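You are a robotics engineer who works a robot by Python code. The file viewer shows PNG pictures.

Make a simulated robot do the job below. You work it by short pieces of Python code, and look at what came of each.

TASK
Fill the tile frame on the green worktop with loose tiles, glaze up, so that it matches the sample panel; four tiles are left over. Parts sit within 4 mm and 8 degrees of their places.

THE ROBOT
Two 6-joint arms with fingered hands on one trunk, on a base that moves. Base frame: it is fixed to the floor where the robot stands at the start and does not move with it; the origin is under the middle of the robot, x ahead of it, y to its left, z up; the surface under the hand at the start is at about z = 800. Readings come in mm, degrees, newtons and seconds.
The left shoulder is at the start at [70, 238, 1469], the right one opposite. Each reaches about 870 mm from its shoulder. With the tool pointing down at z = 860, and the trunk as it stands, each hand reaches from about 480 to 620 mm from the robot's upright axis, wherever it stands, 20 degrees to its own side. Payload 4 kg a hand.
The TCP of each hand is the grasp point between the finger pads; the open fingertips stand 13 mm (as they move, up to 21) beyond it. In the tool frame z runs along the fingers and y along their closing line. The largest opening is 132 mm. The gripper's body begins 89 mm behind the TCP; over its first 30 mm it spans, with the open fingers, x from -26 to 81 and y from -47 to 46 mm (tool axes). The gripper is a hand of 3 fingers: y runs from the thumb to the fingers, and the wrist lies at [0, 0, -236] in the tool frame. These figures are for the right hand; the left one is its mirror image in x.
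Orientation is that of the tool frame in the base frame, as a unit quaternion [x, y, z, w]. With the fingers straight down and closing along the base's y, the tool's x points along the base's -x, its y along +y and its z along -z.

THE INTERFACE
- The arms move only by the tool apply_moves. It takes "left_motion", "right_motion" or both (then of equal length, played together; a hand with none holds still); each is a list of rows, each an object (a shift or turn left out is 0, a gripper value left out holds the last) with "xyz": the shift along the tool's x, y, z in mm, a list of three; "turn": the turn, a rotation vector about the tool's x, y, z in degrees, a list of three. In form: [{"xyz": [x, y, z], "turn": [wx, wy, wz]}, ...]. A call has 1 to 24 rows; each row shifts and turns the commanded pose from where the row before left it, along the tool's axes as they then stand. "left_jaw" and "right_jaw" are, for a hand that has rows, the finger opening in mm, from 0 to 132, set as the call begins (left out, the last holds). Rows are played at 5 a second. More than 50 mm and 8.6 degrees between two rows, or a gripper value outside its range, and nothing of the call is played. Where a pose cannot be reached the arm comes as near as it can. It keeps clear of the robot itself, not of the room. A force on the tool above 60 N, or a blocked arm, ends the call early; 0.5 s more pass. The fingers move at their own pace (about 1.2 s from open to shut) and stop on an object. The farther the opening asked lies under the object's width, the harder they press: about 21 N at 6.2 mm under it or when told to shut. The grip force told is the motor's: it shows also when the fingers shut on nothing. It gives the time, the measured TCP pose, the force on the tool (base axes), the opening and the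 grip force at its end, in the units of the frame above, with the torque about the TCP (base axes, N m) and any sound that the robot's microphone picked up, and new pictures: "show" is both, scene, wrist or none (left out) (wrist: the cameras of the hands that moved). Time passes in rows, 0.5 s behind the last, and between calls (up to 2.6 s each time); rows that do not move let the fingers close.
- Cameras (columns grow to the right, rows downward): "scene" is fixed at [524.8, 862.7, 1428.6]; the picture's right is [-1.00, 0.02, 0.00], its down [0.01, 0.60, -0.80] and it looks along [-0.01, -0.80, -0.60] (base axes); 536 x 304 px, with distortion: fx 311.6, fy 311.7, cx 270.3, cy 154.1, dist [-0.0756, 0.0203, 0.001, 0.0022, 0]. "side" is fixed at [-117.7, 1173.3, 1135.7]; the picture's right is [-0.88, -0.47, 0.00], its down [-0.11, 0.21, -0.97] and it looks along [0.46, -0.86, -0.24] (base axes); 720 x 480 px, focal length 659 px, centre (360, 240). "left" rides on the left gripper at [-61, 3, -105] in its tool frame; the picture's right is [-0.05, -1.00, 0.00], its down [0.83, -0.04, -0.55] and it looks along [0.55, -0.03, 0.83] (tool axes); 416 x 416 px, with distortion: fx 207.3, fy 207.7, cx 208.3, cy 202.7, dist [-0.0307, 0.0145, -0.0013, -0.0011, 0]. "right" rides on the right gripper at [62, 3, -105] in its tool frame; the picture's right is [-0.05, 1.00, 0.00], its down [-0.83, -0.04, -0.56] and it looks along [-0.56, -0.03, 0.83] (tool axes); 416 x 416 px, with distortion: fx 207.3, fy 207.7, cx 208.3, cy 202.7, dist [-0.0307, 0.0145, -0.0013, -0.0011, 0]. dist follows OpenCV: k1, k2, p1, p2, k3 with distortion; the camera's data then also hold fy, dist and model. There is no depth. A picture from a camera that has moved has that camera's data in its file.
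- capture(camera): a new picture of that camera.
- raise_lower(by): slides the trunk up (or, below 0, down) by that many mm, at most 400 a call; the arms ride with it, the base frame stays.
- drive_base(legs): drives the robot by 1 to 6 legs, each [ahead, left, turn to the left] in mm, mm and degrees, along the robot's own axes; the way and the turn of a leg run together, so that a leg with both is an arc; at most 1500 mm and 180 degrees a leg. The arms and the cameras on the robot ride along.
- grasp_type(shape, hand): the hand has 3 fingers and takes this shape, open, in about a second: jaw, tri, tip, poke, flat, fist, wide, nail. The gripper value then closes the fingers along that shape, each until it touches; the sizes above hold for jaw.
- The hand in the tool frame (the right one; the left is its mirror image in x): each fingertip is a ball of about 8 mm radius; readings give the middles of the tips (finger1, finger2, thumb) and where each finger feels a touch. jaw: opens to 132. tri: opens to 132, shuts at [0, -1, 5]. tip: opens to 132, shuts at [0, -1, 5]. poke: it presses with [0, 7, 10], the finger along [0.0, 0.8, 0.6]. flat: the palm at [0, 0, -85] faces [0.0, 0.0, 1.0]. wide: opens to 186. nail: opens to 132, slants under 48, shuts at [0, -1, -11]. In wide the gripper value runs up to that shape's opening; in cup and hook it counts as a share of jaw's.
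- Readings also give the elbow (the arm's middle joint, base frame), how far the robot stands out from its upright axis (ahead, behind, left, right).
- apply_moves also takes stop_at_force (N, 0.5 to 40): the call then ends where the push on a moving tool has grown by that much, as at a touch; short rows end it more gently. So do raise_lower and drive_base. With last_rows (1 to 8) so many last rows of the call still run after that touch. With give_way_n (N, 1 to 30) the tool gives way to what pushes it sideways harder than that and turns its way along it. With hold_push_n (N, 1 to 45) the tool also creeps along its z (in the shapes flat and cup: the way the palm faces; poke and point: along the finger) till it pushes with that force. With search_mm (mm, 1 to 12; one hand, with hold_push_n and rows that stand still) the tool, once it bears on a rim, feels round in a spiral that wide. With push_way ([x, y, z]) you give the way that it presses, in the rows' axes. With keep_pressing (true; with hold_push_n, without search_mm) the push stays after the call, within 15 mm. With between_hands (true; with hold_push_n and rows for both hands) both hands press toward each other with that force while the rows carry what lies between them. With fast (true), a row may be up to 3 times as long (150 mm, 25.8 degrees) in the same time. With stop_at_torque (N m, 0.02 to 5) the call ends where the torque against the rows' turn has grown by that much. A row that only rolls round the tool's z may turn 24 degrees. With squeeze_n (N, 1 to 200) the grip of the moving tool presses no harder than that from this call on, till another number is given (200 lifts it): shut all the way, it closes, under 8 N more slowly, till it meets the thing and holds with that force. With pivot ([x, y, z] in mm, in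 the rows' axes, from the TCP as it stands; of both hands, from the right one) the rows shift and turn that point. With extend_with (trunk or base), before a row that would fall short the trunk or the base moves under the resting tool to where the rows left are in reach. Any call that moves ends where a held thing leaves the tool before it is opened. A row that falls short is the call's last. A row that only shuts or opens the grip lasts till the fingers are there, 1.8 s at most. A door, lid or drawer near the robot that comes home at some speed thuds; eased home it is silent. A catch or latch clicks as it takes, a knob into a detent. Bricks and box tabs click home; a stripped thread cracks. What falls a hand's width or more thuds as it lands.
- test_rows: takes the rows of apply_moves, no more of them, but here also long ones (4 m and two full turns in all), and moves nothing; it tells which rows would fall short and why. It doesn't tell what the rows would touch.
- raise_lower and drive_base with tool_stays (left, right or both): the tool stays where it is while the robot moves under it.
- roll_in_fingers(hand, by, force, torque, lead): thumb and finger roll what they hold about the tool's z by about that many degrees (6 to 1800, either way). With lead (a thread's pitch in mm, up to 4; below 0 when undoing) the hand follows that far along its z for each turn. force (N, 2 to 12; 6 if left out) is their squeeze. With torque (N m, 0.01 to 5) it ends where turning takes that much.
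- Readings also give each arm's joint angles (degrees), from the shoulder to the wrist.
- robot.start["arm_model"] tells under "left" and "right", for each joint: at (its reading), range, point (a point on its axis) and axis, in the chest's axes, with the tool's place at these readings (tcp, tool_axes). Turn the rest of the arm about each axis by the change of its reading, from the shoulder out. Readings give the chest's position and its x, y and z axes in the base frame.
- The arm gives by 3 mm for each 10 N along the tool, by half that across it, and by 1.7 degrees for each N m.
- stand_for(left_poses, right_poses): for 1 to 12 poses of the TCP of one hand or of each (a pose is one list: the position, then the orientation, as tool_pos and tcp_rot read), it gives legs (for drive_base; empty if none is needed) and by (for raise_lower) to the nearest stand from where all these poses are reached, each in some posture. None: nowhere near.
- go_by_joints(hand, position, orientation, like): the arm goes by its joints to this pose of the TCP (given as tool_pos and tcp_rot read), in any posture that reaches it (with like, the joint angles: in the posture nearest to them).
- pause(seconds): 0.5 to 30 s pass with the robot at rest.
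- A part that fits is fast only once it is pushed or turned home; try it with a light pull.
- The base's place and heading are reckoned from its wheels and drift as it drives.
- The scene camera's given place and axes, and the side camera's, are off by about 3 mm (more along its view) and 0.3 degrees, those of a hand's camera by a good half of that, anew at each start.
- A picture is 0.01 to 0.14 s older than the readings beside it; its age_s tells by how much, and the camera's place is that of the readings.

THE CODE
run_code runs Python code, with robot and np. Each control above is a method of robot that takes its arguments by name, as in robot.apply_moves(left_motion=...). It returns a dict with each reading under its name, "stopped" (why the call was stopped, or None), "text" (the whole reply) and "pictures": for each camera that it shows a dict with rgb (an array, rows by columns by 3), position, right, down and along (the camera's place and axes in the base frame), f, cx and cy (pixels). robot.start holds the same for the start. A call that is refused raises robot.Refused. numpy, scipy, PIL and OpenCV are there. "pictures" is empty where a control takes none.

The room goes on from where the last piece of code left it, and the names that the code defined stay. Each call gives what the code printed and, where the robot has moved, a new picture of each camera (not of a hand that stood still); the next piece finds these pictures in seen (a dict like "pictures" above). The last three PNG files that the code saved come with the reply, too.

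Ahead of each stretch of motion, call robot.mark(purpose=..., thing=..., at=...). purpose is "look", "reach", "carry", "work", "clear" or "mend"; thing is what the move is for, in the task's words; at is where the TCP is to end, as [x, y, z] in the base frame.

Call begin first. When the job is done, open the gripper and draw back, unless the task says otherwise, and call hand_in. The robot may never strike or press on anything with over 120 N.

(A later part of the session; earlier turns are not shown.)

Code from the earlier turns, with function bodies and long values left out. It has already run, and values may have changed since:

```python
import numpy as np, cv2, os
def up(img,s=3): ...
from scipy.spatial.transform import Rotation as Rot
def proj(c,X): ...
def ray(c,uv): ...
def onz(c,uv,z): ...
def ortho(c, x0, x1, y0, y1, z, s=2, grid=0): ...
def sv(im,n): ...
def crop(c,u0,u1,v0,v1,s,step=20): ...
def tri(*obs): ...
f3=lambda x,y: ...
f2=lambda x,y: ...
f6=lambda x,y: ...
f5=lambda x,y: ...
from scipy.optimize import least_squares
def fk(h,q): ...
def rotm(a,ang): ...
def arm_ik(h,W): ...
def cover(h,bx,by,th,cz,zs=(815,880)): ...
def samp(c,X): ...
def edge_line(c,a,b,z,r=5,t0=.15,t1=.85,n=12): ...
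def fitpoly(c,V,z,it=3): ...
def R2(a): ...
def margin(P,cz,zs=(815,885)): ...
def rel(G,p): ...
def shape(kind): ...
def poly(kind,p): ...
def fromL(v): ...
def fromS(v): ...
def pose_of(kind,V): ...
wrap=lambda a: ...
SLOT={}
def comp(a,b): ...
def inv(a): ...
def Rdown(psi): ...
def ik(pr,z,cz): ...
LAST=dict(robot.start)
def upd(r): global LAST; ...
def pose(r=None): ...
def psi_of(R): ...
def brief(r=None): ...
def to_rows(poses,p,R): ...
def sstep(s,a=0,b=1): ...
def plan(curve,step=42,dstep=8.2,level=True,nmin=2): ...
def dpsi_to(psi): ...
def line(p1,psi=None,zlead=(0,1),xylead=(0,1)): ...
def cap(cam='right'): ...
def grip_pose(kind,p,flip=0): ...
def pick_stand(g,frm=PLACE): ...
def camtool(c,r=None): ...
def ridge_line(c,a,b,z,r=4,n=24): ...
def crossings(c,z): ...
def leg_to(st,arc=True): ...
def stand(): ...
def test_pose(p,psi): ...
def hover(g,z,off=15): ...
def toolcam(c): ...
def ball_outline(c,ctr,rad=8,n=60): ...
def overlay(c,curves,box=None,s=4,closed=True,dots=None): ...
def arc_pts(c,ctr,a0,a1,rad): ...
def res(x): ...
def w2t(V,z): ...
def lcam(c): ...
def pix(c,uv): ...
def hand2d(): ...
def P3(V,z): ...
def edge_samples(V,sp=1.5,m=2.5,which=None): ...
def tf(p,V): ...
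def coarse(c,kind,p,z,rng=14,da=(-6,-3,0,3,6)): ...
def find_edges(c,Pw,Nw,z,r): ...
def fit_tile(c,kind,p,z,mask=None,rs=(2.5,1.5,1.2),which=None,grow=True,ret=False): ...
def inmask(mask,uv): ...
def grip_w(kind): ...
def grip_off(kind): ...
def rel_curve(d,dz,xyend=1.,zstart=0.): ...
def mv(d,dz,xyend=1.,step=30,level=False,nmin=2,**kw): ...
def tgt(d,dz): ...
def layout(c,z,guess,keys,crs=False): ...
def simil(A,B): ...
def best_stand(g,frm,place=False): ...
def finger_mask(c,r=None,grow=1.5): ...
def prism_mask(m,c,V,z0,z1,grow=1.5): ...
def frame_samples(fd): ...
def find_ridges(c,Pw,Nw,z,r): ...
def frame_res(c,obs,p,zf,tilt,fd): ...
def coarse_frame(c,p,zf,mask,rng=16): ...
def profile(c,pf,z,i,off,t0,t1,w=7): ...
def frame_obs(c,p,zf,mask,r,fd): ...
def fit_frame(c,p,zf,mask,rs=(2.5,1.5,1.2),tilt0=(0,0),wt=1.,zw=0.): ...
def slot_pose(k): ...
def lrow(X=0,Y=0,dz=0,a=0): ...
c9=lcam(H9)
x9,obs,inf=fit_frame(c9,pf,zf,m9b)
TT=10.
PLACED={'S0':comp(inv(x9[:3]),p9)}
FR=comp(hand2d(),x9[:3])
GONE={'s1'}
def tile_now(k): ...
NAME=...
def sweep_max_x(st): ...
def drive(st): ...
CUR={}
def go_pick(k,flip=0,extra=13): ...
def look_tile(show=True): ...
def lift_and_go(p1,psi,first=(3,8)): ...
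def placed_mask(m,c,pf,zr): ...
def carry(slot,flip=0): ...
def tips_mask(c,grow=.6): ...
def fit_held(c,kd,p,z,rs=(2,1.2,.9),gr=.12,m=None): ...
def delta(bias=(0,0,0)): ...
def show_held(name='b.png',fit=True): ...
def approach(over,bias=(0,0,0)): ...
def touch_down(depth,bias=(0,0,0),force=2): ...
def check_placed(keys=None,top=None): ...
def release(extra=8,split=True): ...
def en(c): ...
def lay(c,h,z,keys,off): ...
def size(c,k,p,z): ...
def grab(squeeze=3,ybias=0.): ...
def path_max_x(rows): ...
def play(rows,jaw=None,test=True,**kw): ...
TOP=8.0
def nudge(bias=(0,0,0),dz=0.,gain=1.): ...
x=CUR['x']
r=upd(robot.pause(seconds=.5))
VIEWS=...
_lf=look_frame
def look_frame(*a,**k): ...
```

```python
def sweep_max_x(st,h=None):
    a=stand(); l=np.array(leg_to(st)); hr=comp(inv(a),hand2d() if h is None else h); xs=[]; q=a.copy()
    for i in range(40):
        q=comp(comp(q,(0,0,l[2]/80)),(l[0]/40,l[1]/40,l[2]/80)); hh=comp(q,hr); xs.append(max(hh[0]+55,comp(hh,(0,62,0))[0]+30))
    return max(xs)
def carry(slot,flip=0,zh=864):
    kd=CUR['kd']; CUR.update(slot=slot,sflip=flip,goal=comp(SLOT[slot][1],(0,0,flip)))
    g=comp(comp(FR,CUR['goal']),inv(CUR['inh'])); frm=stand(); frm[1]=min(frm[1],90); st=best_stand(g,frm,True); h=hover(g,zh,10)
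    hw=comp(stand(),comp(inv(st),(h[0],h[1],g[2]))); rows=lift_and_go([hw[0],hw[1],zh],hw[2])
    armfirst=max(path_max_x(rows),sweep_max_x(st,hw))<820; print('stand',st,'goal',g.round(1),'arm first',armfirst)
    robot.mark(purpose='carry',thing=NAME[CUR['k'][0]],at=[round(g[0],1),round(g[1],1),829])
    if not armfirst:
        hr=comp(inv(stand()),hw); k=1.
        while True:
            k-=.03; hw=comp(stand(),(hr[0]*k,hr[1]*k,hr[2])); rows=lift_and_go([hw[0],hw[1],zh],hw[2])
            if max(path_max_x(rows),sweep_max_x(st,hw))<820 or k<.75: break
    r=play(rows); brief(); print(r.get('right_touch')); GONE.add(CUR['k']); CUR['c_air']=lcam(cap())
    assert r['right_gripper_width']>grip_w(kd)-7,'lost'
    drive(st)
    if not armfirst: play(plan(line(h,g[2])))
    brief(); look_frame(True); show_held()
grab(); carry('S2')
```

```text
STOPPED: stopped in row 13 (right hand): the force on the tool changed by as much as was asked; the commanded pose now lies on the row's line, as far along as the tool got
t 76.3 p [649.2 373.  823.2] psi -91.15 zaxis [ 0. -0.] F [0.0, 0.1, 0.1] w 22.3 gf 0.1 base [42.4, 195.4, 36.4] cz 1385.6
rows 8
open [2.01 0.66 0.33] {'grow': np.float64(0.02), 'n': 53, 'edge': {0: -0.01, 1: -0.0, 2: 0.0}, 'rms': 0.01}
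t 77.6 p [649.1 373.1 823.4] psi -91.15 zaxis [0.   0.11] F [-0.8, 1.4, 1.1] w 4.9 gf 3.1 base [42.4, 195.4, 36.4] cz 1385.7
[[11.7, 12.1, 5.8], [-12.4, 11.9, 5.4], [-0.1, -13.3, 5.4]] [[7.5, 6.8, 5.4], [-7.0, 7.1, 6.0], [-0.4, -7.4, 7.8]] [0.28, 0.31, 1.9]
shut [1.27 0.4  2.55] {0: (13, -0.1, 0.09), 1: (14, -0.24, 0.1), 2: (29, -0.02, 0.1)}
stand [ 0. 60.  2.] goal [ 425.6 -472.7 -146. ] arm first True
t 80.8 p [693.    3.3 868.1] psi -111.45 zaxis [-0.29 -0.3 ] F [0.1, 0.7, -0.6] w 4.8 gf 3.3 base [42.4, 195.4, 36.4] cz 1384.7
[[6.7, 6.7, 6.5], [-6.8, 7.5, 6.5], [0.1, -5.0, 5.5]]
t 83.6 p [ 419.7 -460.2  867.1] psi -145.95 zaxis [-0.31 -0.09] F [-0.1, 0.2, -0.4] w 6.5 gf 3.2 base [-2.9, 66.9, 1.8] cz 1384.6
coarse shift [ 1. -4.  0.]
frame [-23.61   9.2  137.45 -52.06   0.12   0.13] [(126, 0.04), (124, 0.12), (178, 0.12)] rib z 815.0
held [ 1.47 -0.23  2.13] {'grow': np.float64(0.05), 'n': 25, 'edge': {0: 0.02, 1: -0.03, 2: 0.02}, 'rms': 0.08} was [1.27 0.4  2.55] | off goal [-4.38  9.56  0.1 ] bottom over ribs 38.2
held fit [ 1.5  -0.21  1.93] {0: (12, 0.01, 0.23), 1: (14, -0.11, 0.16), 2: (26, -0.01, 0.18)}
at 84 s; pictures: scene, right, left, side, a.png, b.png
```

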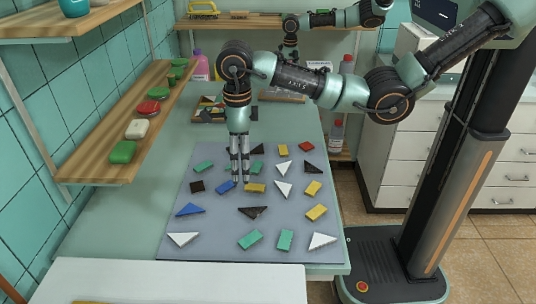

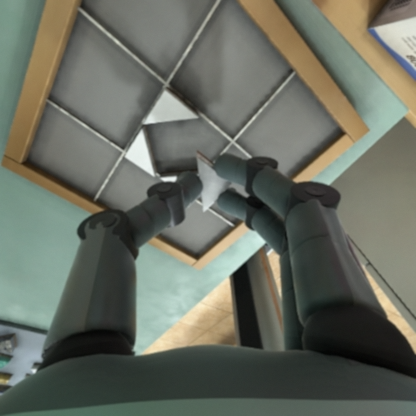

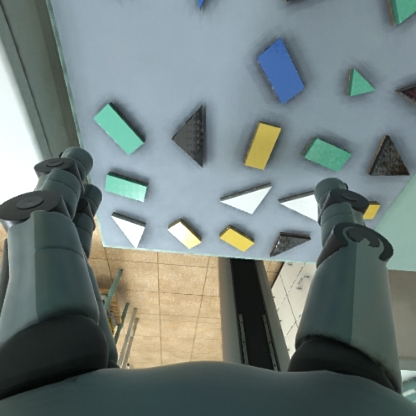

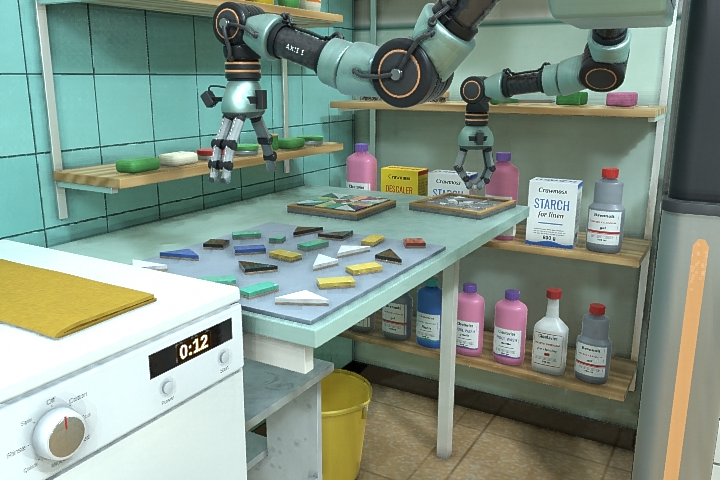

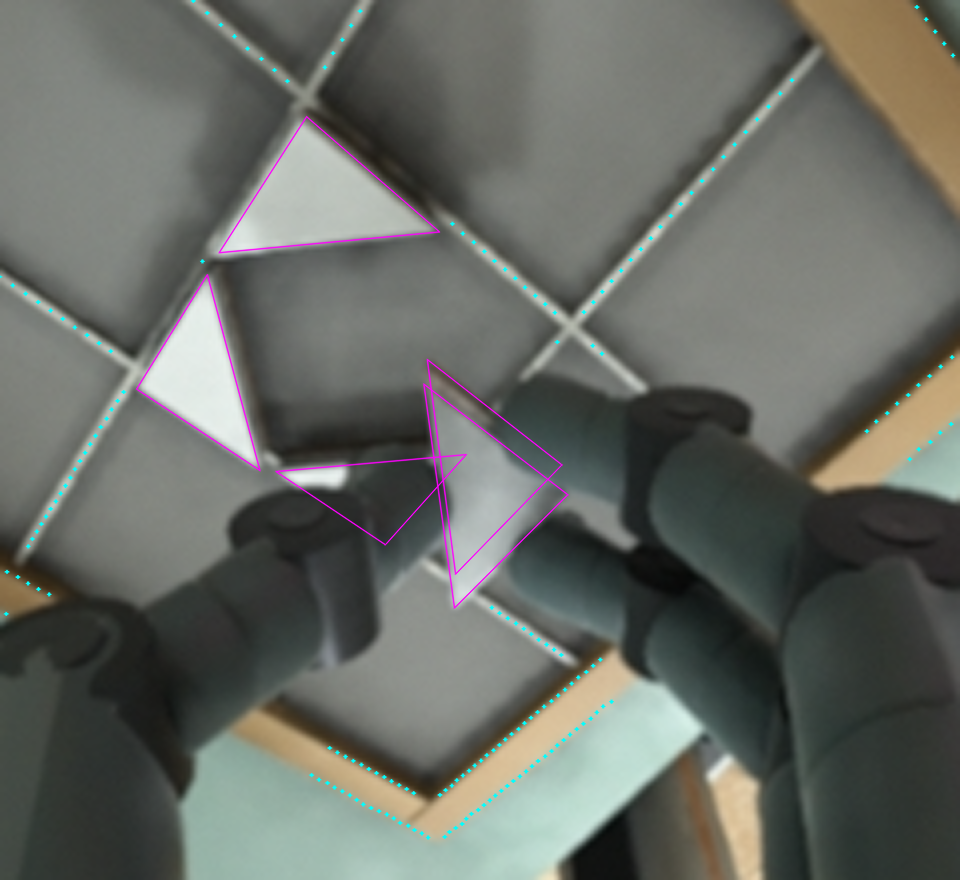

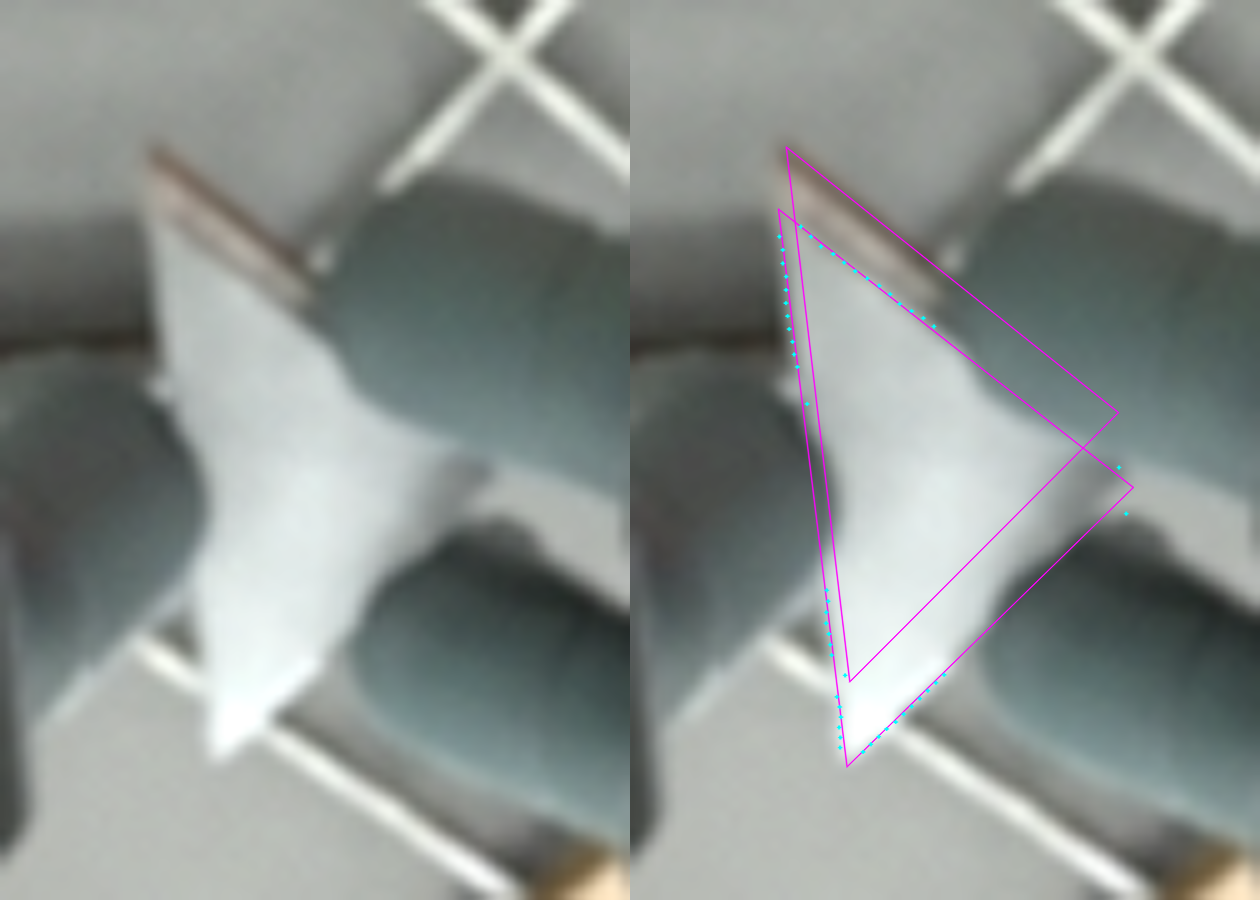

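```python
CUR['inh']=np.array([1.48,-.2,2.0]); CUR['goal']=np.array([-20.0,-20.0,-135]); approach(3.5)
```

```text
t 85.5 p [ 423.  -470.9  834.2] psi -145.54 zaxis [-0.3   0.16] F [-0.1, -0.1, -0.4] w 6.5 gf 3.2 base [-2.9, 66.9, 1.9] cz 1384.6
frame [-25.79   0.07 136.94 -18.87   0.16   0.17] [(124, 0.05), (102, 0.12), (126, 0.14)] rib z 815.3
held [ 1.51 -0.18  1.87] {'grow': np.float64(0.17), 'n': 25, 'edge': {0: -0.01, 1: 0.01, 2: 0.02}, 'rms': 0.06} was [ 1.48 -0.2   2.  ] | off goal [-0.11  1.58  0.06] bottom over ribs 5.0
held fit [ 1.49 -0.22  1.83] {0: (12, 0.03, 0.19), 1: (14, 0.17, 0.07), 2: (30, 0.02, 0.12)}
at 86 s; pictures: scene, right, side, a.png, b.png
```

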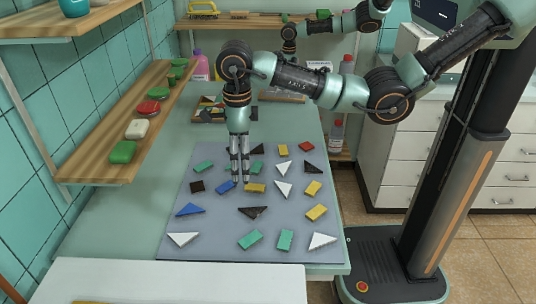

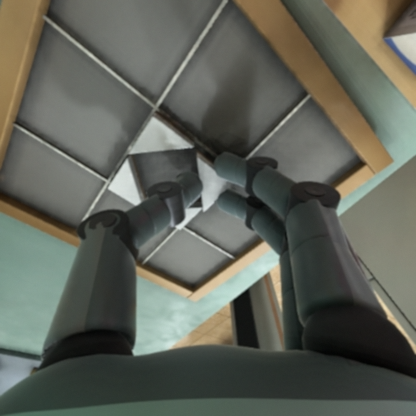

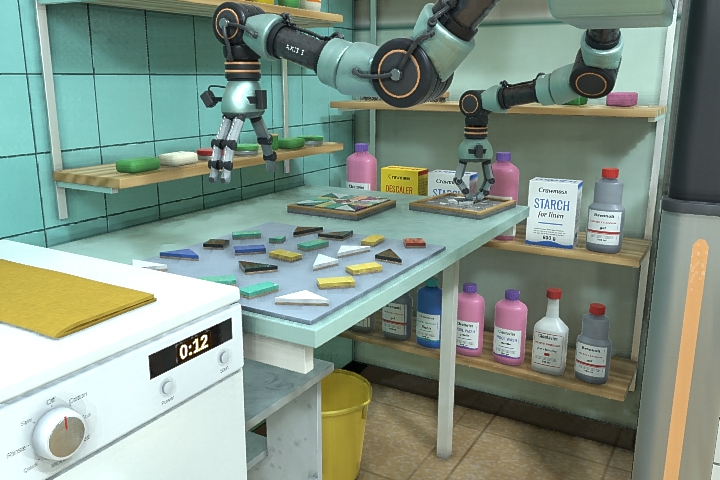

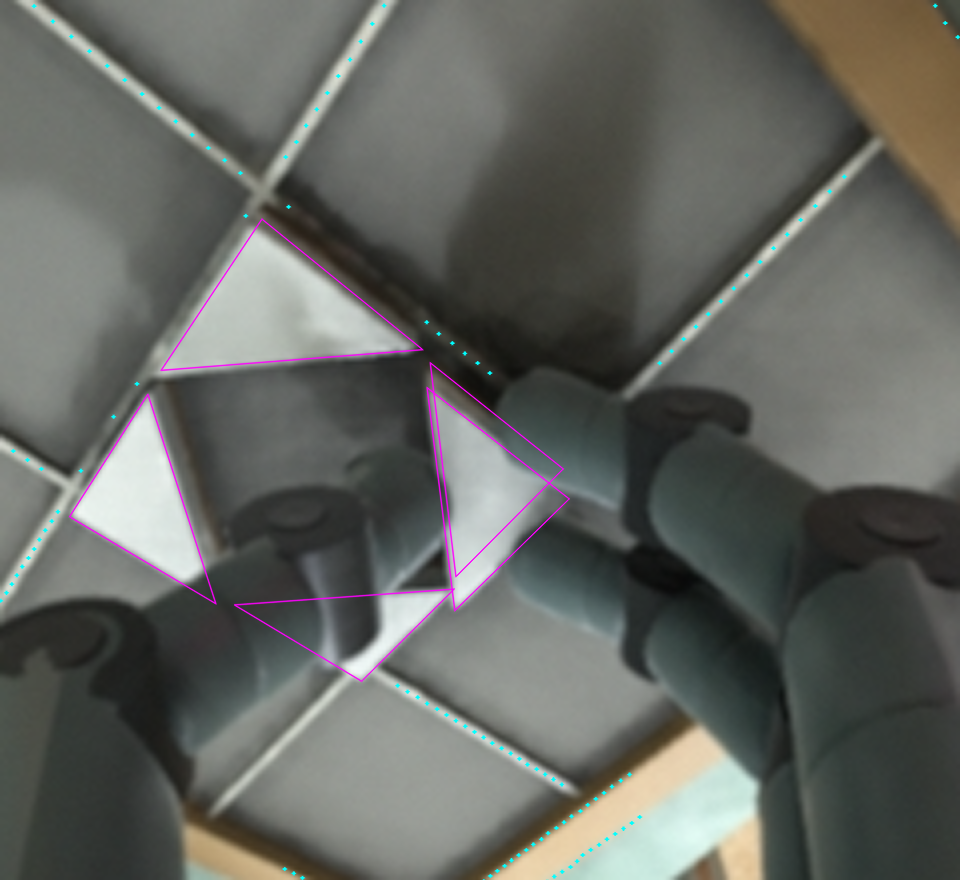

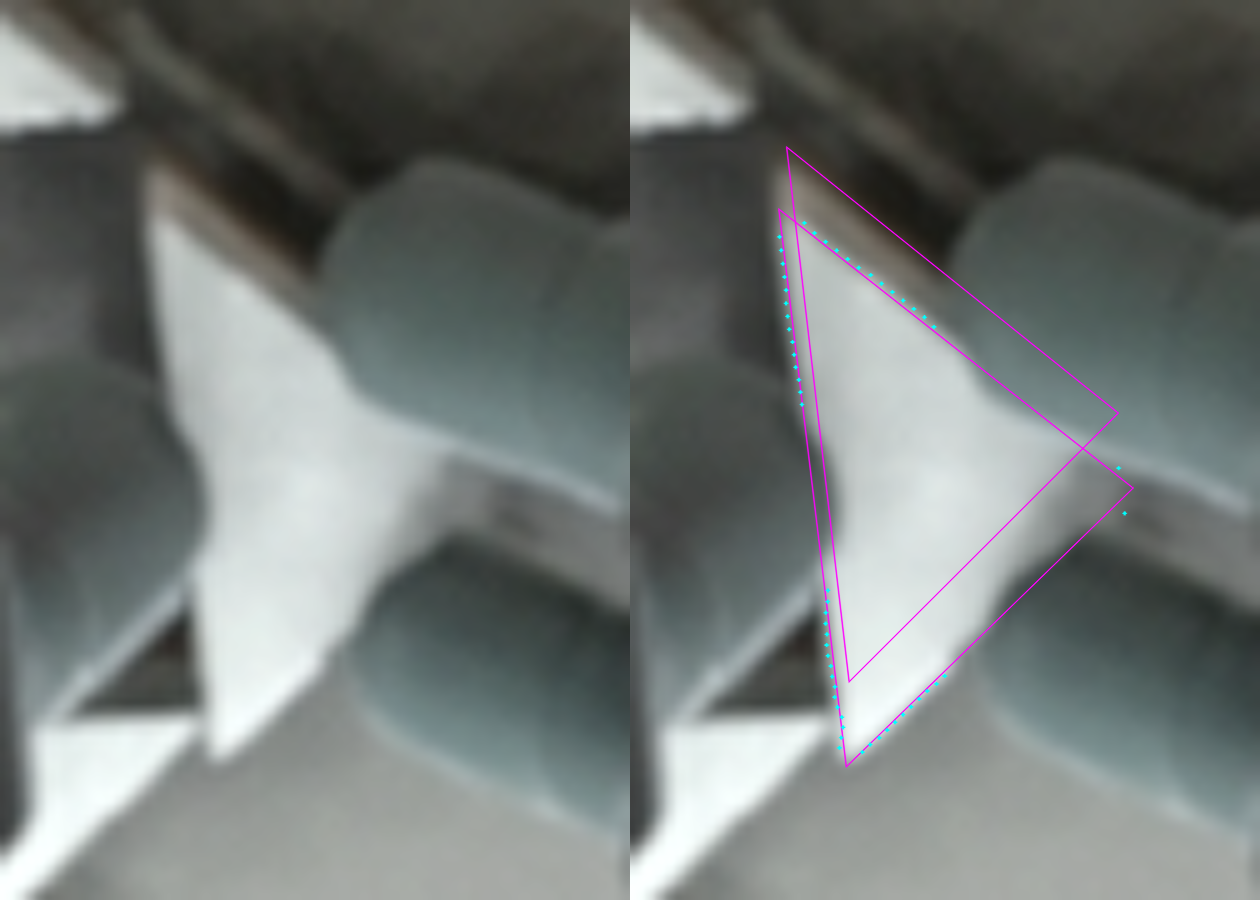

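```python
CUR['inh']=np.array([1.5,-.2,1.85]); touch_down(5.2)
```

```text
corr [0.98 1.22 0.09]
STOPPED: stopped in row 8 (right hand): the force on the tool changed by as much as was asked; the commanded pose now lies on the row's line, as far along as the tool got
t 87.7 p [ 422.7 -472.9  827.1] psi -145.54 zaxis [-0.3   0.16] F [0.1, -0.4, -0.1] w 6.3 gf 2.5 base [-2.9, 66.8, 1.8] cz 1384.5
frame [-26.66  -1.19 136.92 -11.98   0.18   0.24] [(116, 0.03), (87, 0.16), (125, 0.12)] rib z 815.1
held [ 1.55 -0.23  1.67] {'grow': np.float64(0.21), 'n': 22, 'edge': {0: 0.06, 1: -0.01, 2: 0.01}, 'rms': 0.01} was [ 1.5  -0.2   1.85] | off goal [ 0.11  0.04 -0.07] bottom over ribs -1.9
held fit [ 1.5  -0.33  1.69] {0: (12, 0.1, 0.2), 1: (14, 0.2, 0.12), 2: (25, 0.0, 0.12)}
at 88 s; pictures: scene, right, side, a.png, b.png
```

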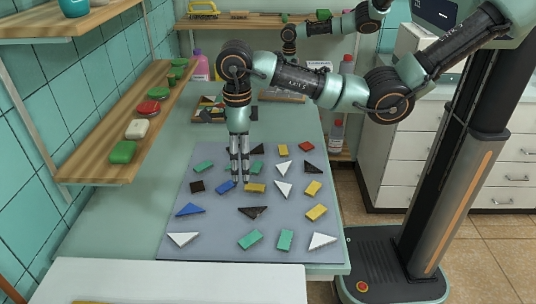

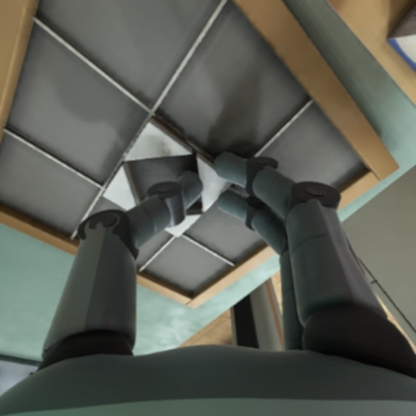

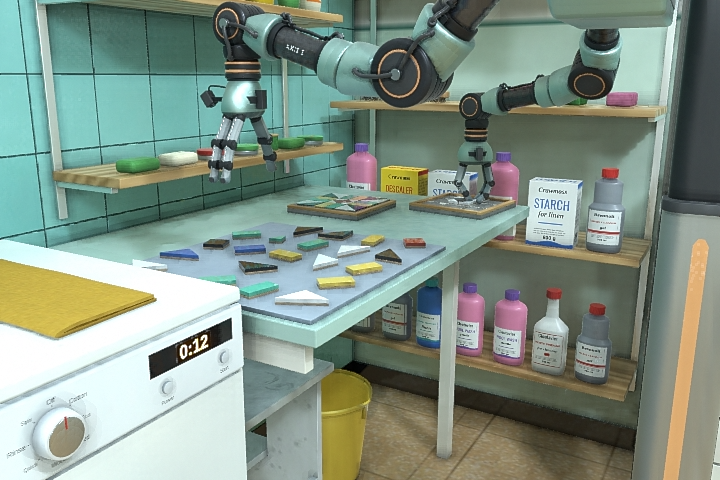

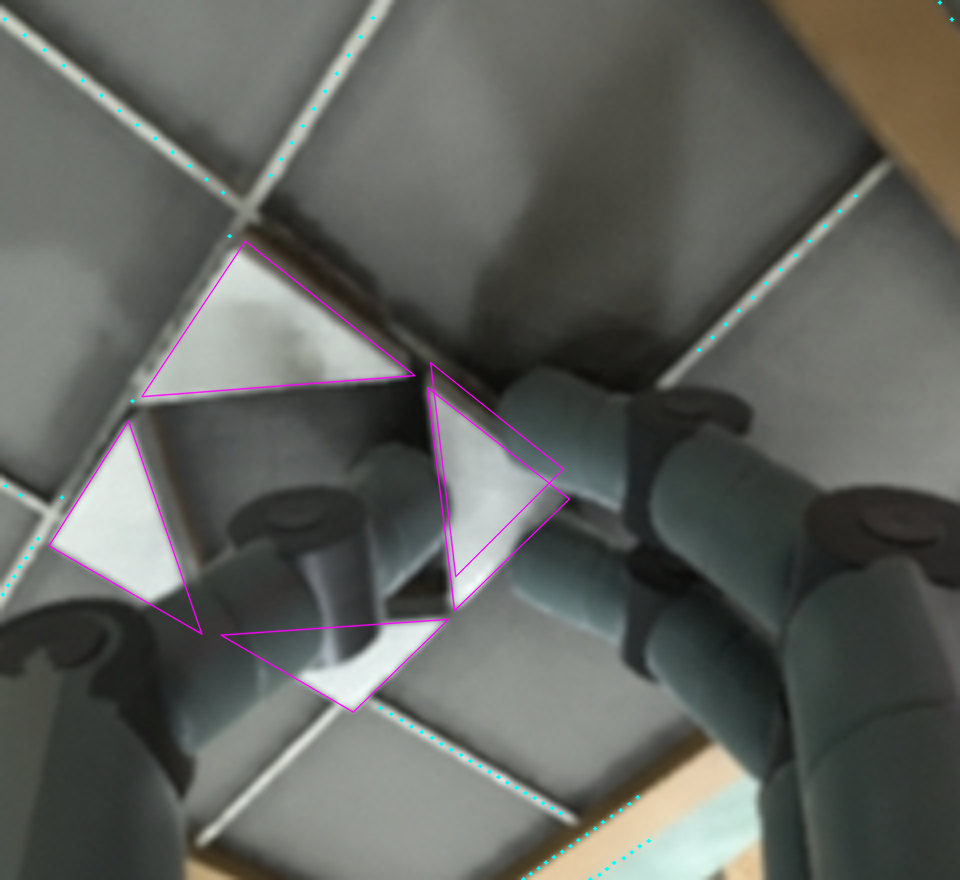

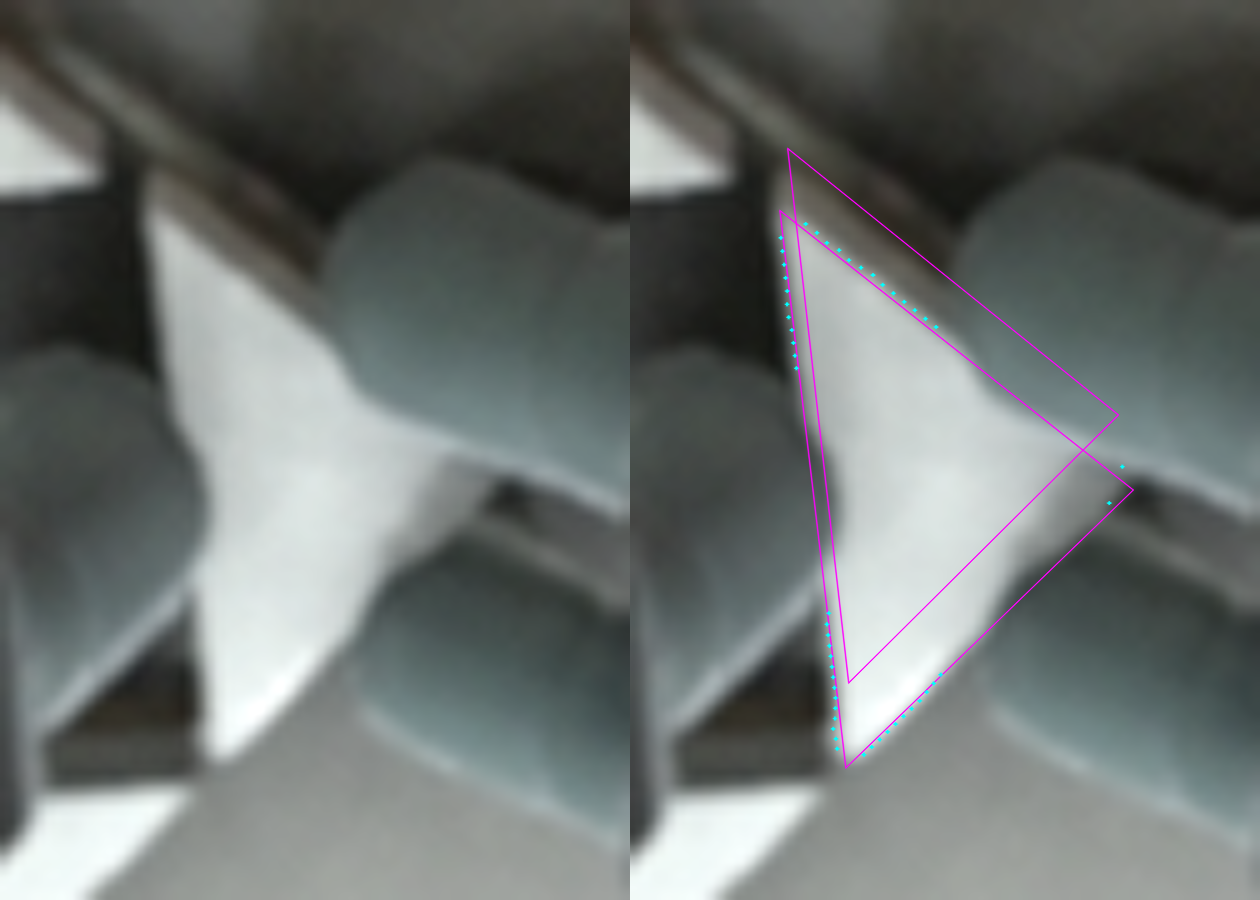

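```python
release(extra=9)
```

```text
t 88.8 p [ 422.5 -471.5  826.1] psi -145.54 zaxis [-0.3   0.16] F [-0.1, 0.6, 0.8] w 13.0 gf 0.1 base [-2.9, 66.9, 1.9] cz 1384.6
[[11.8, 14.4, 5.6], [-12.3, 14.8, 5.2], [0.1, -17.3, 5.0]]
frame [-27.11  -0.45 136.92 -11.91   0.15   0.19] [(112, 0.03), (85, 0.13), (123, 0.15)] rib z 814.2
before [ -19.89  -19.96 -135.07]
S2 [ -19.75  -19.48 -137.22] off [ 0.15  0.42 -2.22] {'grow': np.float64(0.06), 'n': 36, 'edge': {0: -0.0, 1: 0.0, 2: 0.0}, 'rms': 0.01}
t 90.0 p [ 416.  -464.   864.9] psi -145.54 zaxis [-0.2   0.11] F [-0.2, 0.3, 0.4] w 15.0 gf 0.0 base [-2.9, 66.9, 1.9] cz 1384.6
frame [-27.64   9.92 136.92 -48.91   0.08   0.14] [(118, 0.04), (125, 0.13), (163, 0.13)] rib z 816.0
S0 [18.73 20.24 45.17] off [-1.17  0.34  0.17] {'grow': np.float64(0.1), 'n': 53, 'edge': {0: -0.03, 1: 0.0, 2: 0.0}, 'rms': 0.03}
S1 [-20.45  17.91 135.09] off [-0.55 -1.99  0.09] {'grow': np.float64(-0.0), 'n': 7, 'edge': {1: -0.0, 2: 0.0}, 'rms': 0.0}
S3 [ 19.64 -19.55 -44.32] off [-0.26  0.35  0.68] {'grow': np.float64(0.19), 'n': 53, 'edge': {0: 0.0, 1: 0.02, 2: 0.0}, 'rms': 0.09}
S2 [ -19.76  -19.75 -136.8 ] off [ 0.14  0.15 -1.8 ] {'grow': np.float64(0.23), 'n': 52, 'edge': {0: 0.0, 1: 0.06, 2: 0.0}, 'rms': 0.1}
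at 90 s; pictures: scene, right, side, c.png, a.png
```

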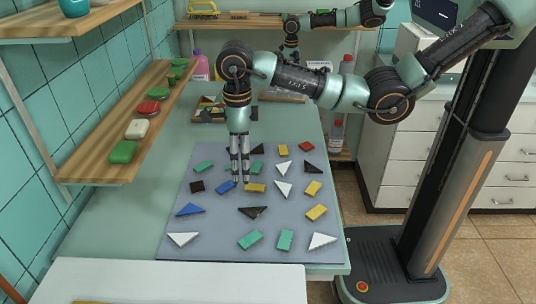

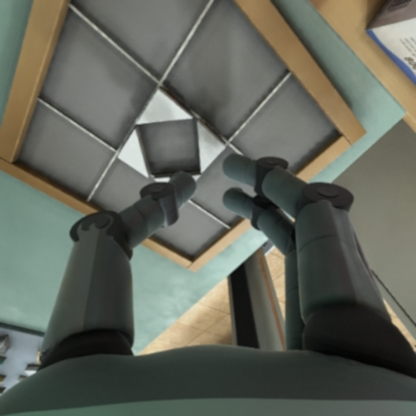

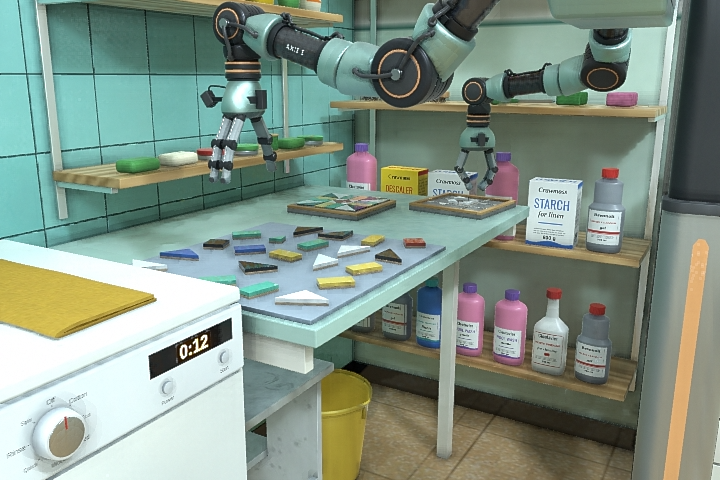

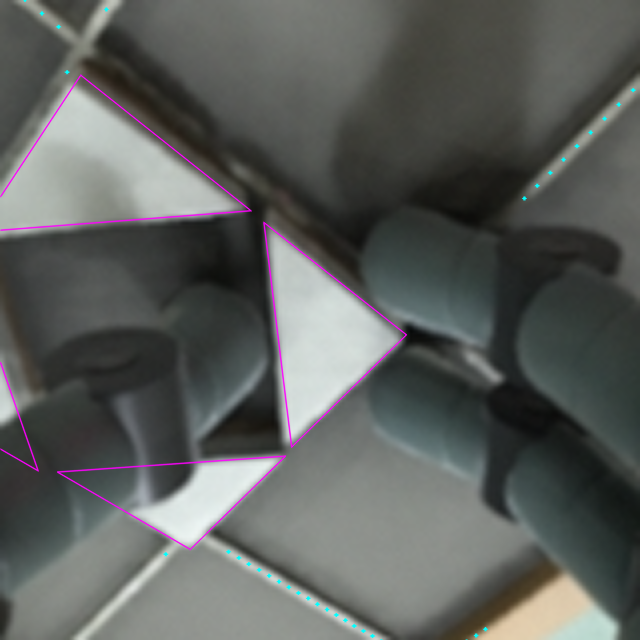

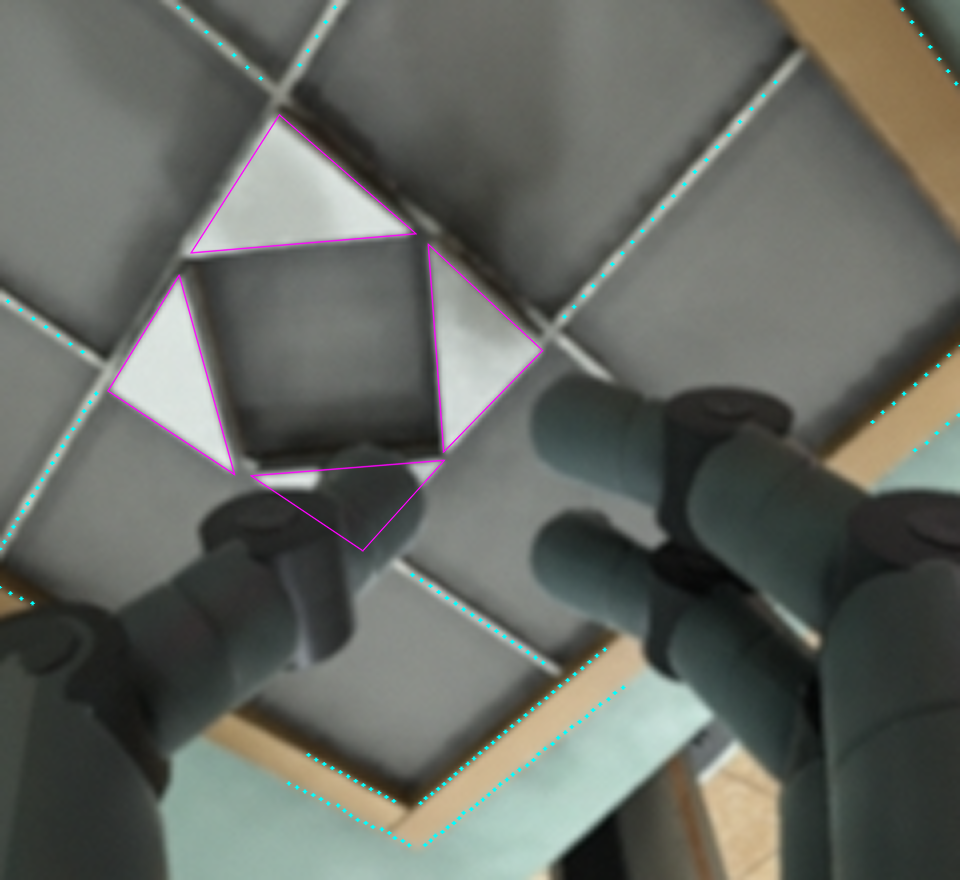

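```python
def frame_cam(c,x):
    Rm=Rot.from_rotvec(np.radians([x[4],x[5],0])).as_matrix()@Rot.from_euler('z',x[2],degrees=True).as_matrix()
    d=dict(c); d['position']=Rm.T@(c['position']-[x[0],x[1],x[3]])
    for k in ('right','down','along'): d[k]=Rm.T@c[k]
    return d
def view_mask(v):
    c,x,r,held,pl=v
    if 'vm' not in c:
        m=finger_mask(c,r)
        if held: m=prism_mask(m,c,poly(held[0],held[1]),held[2],held[2]-TT,2)
        c['vm']=m
    return c['vm']
def fit6(k,views=None,verbose=False,p0=None,wface=.35):
    kd=SLOT[k][0]; P,N,I=edge_samples(shape(kd),1.5,3); x=np.r_[PLACED[k] if p0 is None else p0,0,0,0,.1]
    views=[v for v in (views or VIEWS) if k in v[4]]
    for r in (1.6,1.1,.9):
        O=[]
        for j,v in enumerate(views):
            c=frame_cam(v[0],v[1]); Nw=N@R2(x[2]).T; Pw=tf(x[:3],P)+x[6]*Nw; z=TOP+x[3]+(Pw-x[:2])@np.tan(np.radians(x[4:6]))
            X=np.c_[Pw,z]; vis=((X-c['position'])@c['along']>30)
            if vis.sum()<5: continue
            d,gq,ok,_=find_edges(c,Pw,Nw,z,r); ok&=vis&~inmask(view_mask(v),proj(c,X))&(gq>8)
            ob=((c['position'][:2]-Pw)*Nw).sum(1)/(c['position'][2]-TOP); w=np.where(ob>.05,wface,1)
            Q=np.c_[Pw+d[:,None]*Nw,z]
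            if ok.sum(): O.append((c['position'],(Q-c['position'])[ok],P[ok],N[ok],w[ok],I[ok],j))
        def res(x,raw=False):
            t=np.tan(np.radians(x[4:6])); n=np.r_[-t,1]; o=[]
            for cp,rr,Pk,Nk,w,_,_ in O:
                s=((np.r_[x[:2],TOP+x[3]]-cp)@n)/(rr@n); Q=(cp+rr*s[:,None])[:,:2]; e=((Q-tf(x[:3],Pk))*(Nk@R2(x[2]).T)).sum(1)-x[6]; o.append(e if raw else e*w)
            return o if raw else np.r_[np.concatenate(o),.05*x[3],.03*x[4:6],1.5*(x[6]-.1)]
        s=least_squares(res,x,loss='cauchy',f_scale=.2); x=s.x
    V=poly(kd,x[:3]); hz=x[3]+(V-x[:2])@np.tan(np.radians(x[4:6]))
    print(k,'pose',x[:3].round(2),'dz %.1f'%x[3],'tilt',x[4:6].round(1),'grow %.2f'%x[6],'corners',[(*v.round().astype(int).tolist(),round(float(h),1)) for v,h in zip(V,hz)],'views',len(O))
    if verbose:
        for o,e in zip(O,res(x,True)): print('  ',o[6],o[0].round(),{int(i):round(float(np.median(e[o[5]==i])),2) for i in np.unique(o[5])})
    return x
for k in PLACED: fit6(k,verbose=k=='S3')
```

```text
S0 pose [18.7  20.52 45.29] dz -0.4 tilt [-0.5 -2.1] grow 0.21 corners [(28, 2, 0.2), (28, 30, -0.8), (0, 30, -0.5)] views 7
S1 pose [-20.18  18.46 134.81] dz 0.0 tilt [ 0.8 -0.1] grow 0.09 corners [(-2, 28, 0.3), (-29, 28, -0.1), (-29, 0, -0.0)] views 6
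S3 pose [ 19.41 -19.9  -45.24] dz 1.7 tilt [ 6.1 -1.6] grow 0.07 corners [(1, -29, 0.0), (28, -29, 3.0), (29, -2, 2.2)] views 6
   0 [ 55.  15. 156.] {0: -0.0, 1: -0.0, 2: 0.01}
   1 [ 16. -56. 158.] {0: 0.2, 1: -0.0, 2: -0.1}
   2 [ 21. -64. 125.] {0: -0.09, 1: -0.0, 2: 0.0}
   3 [ 21. -66. 118.] {0: -0.1, 1: -0.01, 2: -0.0}
   4 [ 21. -66. 118.] {0: -0.1, 1: -0.01, 2: 0.01}
   5 [ 13. -58. 155.] {0: 0.11, 1: 0.09, 2: -0.01}
S2 pose [ -20.17  -19.31 -137.41] dz -0.6 tilt [7.  4.3] grow 0.25 corners [(-28, -1, -0.3), (-30, -28, -2.5), (-2, -29, 0.8)] views 2
at 90 s; pictures: none, as the robot has not moved
```

```python
PLACED['S0']=np.array([18.7,20.5,45.3]); PLACED['S1']=np.array([-20.2,18.45,134.9]); PLACED['S3']=np.array([19.41,-19.9,-45.2])
x=CUR['x']; ang=inv(x[:3])[2]; print(ang)
def hand_for_thumb(uv,ang,w): return comp((*uv,ang),(9+w/2,0,0))
hf=hand_for_thumb((40.2,-19.2),ang,38); d=comp(x[:3],hf); dz=x[3]+14.6; print(hf,d,dz)
robot.mark(purpose='mend',thing='small white triangle tile resting on a rib',at=tgt(d,dz))
mv(d,dz,xyend=.6,step=12,jaw=39); brief(); print(LAST['right_fingertips'])
look_frame(pf=comp(inv(d),x[:3]),zf=x[3]-dz,held=False,box=(110,290,70,250))
def tips_in_frame():
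    x=CUR['x']; return [np.r_[comp(inv(x[:3]),(t[1],t[0],0))[:2],-t[2]-x[3]].round(1) for t in LAST['right_fingertips']]
print(tips_in_frame()); c=CUR['c']
sv(overlay(c,[ball_outline(toolcam(c),LAST['right_fingertips'][2],9.2)],(130,230,110,220),9),'b.png')
```

```text
-136.92044787090623
[  19.7486298   -38.32436814 -136.92044787] [-15.8904164   51.40409942   0.        ] -34.30835183846941
t 92.0 p [ 458.2 -495.9  831.4] psi -145.54 zaxis [-0.3   0.16] F [-0.6, -0.7, -0.7] w 37.6 gf 0.1 base [-2.9, 66.9, 1.9] cz 1384.6
[[12.3, 27.0, 5.4], [-12.4, 26.5, 4.9], [0.1, -28.8, 5.1]]
frame [-10.82 -40.6  136.9  -15.58   0.18   0.17] [(87, 0.07), (64, 0.1), (210, 0.09)] rib z 815.8
[array([  8.5, -64.5,  10.2]), array([ -8. , -46.1,  10.7]), array([ 40.9, -17.4,  10.5])]
at 92 s; pictures: scene, right, side, a.png, b.png
```

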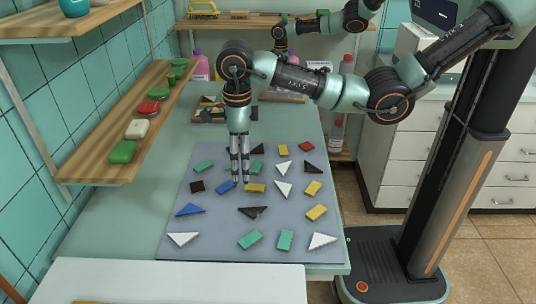

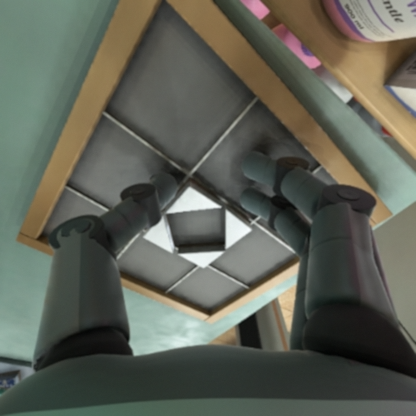

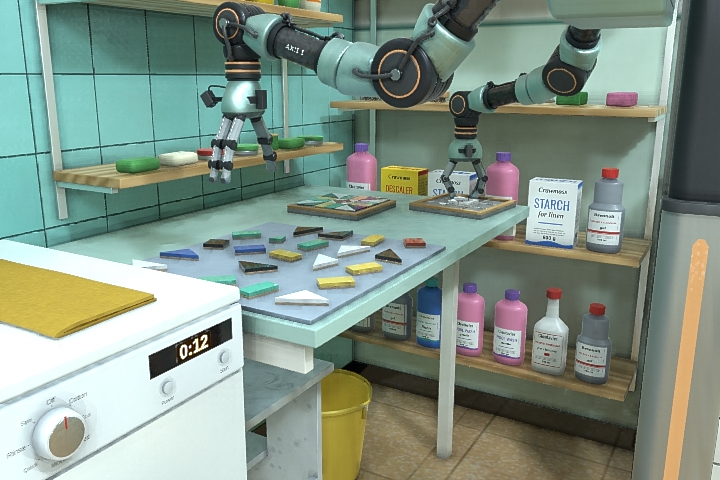

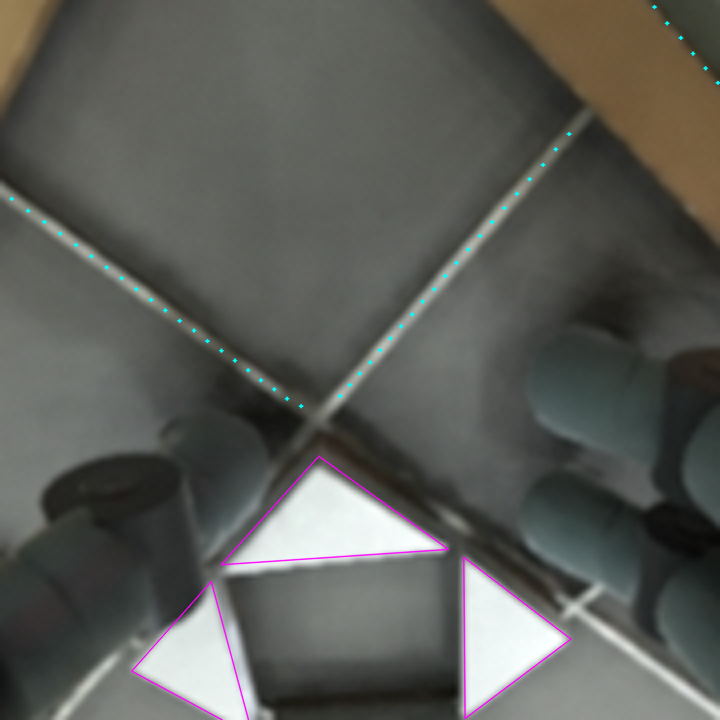

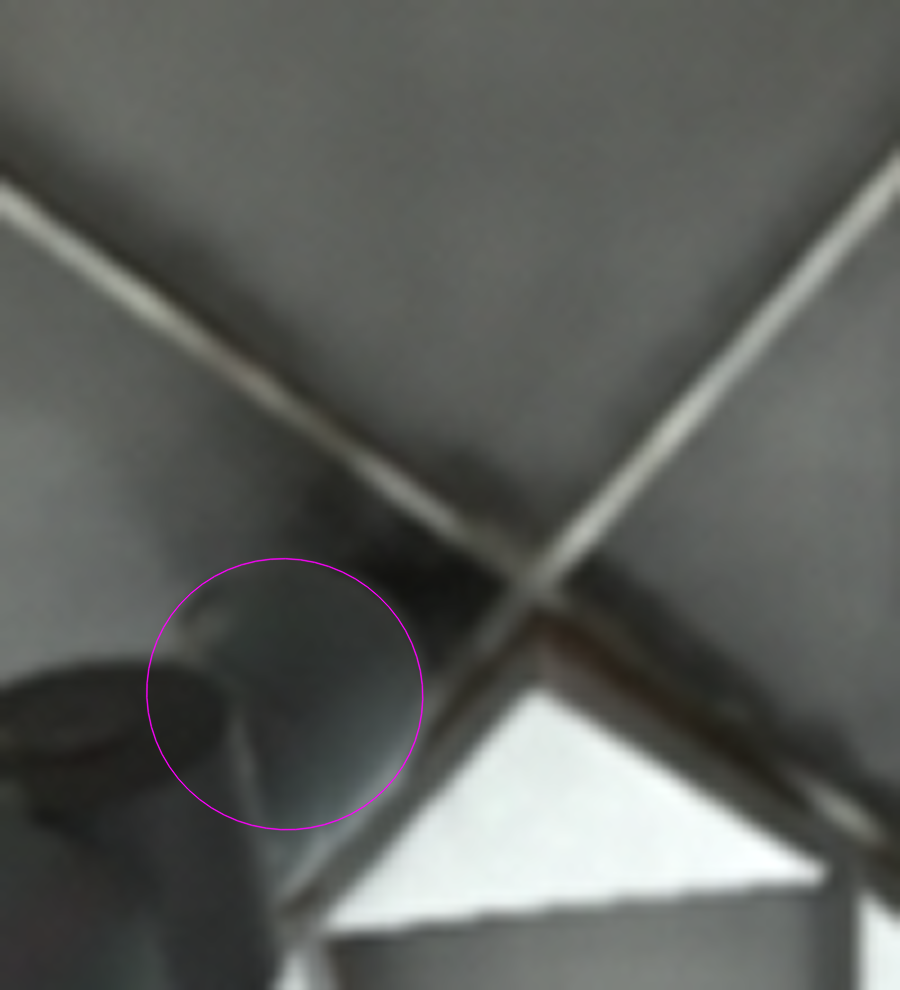

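```python
x6_=fit6('S3')
def shift_in_frame(du,dv,dz=0,n=2,held=False,**kw):
    x=CUR['x']; v=R2(x[2])@np.array([du,dv]); d=(v[0],v[1],0)
    play([lrow(v[0]/n,v[1]/n,dz/n)]*n,test=False,**kw); brief()
    look_frame(pf=comp(inv(d),x[:3]),zf=x[3]-dz,held=held,box=(110,290,70,250)); print(tips_in_frame())
shift_in_frame(-4.3,-1.0,-1.5,n=3)
for t in (8,9.5): check_placed(['S3'],top=t)
sv(crop(CUR['c'],140,250,140,250,9,10),'b.png')
```

```text
S3 pose [ 19.4  -19.92 -45.29] dz 1.8 tilt [ 6.1 -0.8] grow 0.05 corners [(1, -29, -0.0), (28, -29, 2.9), (29, -2, 2.6)] views 7
t 92.9 p [ 454.3 -496.6  828.4] psi -145.54 zaxis [-0.36  0.06] F [0.4, 0.8, 0.0] w 38.0 gf 0.0 base [-2.9, 66.9, 1.9] cz 1384.6
frame [-14.84 -38.86 136.92 -13.6    0.2    0.2 ] [(92, 0.04), (62, 0.16), (205, 0.1)] rib z 814.8
[array([  4.4, -66. ,   8.2]), array([-12.1, -47.6,   8.7]), array([ 36.8, -18.9,   8.5])]
S3 [ 18.21 -20.01 -43.95] off [-1.69 -0.11  1.05] {'grow': np.float64(0.07), 'n': 37, 'edge': {0: -0.01, 1: 0.01, 2: 0.0}, 'rms': 0.09}
S3 [ 18.7  -20.87 -44.  ] off [-1.2  -0.97  1.  ] {'grow': np.float64(-0.04), 'n': 37, 'edge': {0: 0.01, 1: -0.01, 2: 0.0}, 'rms': 0.09}
at 93 s; pictures: scene, right, side, a.png, b.png
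```

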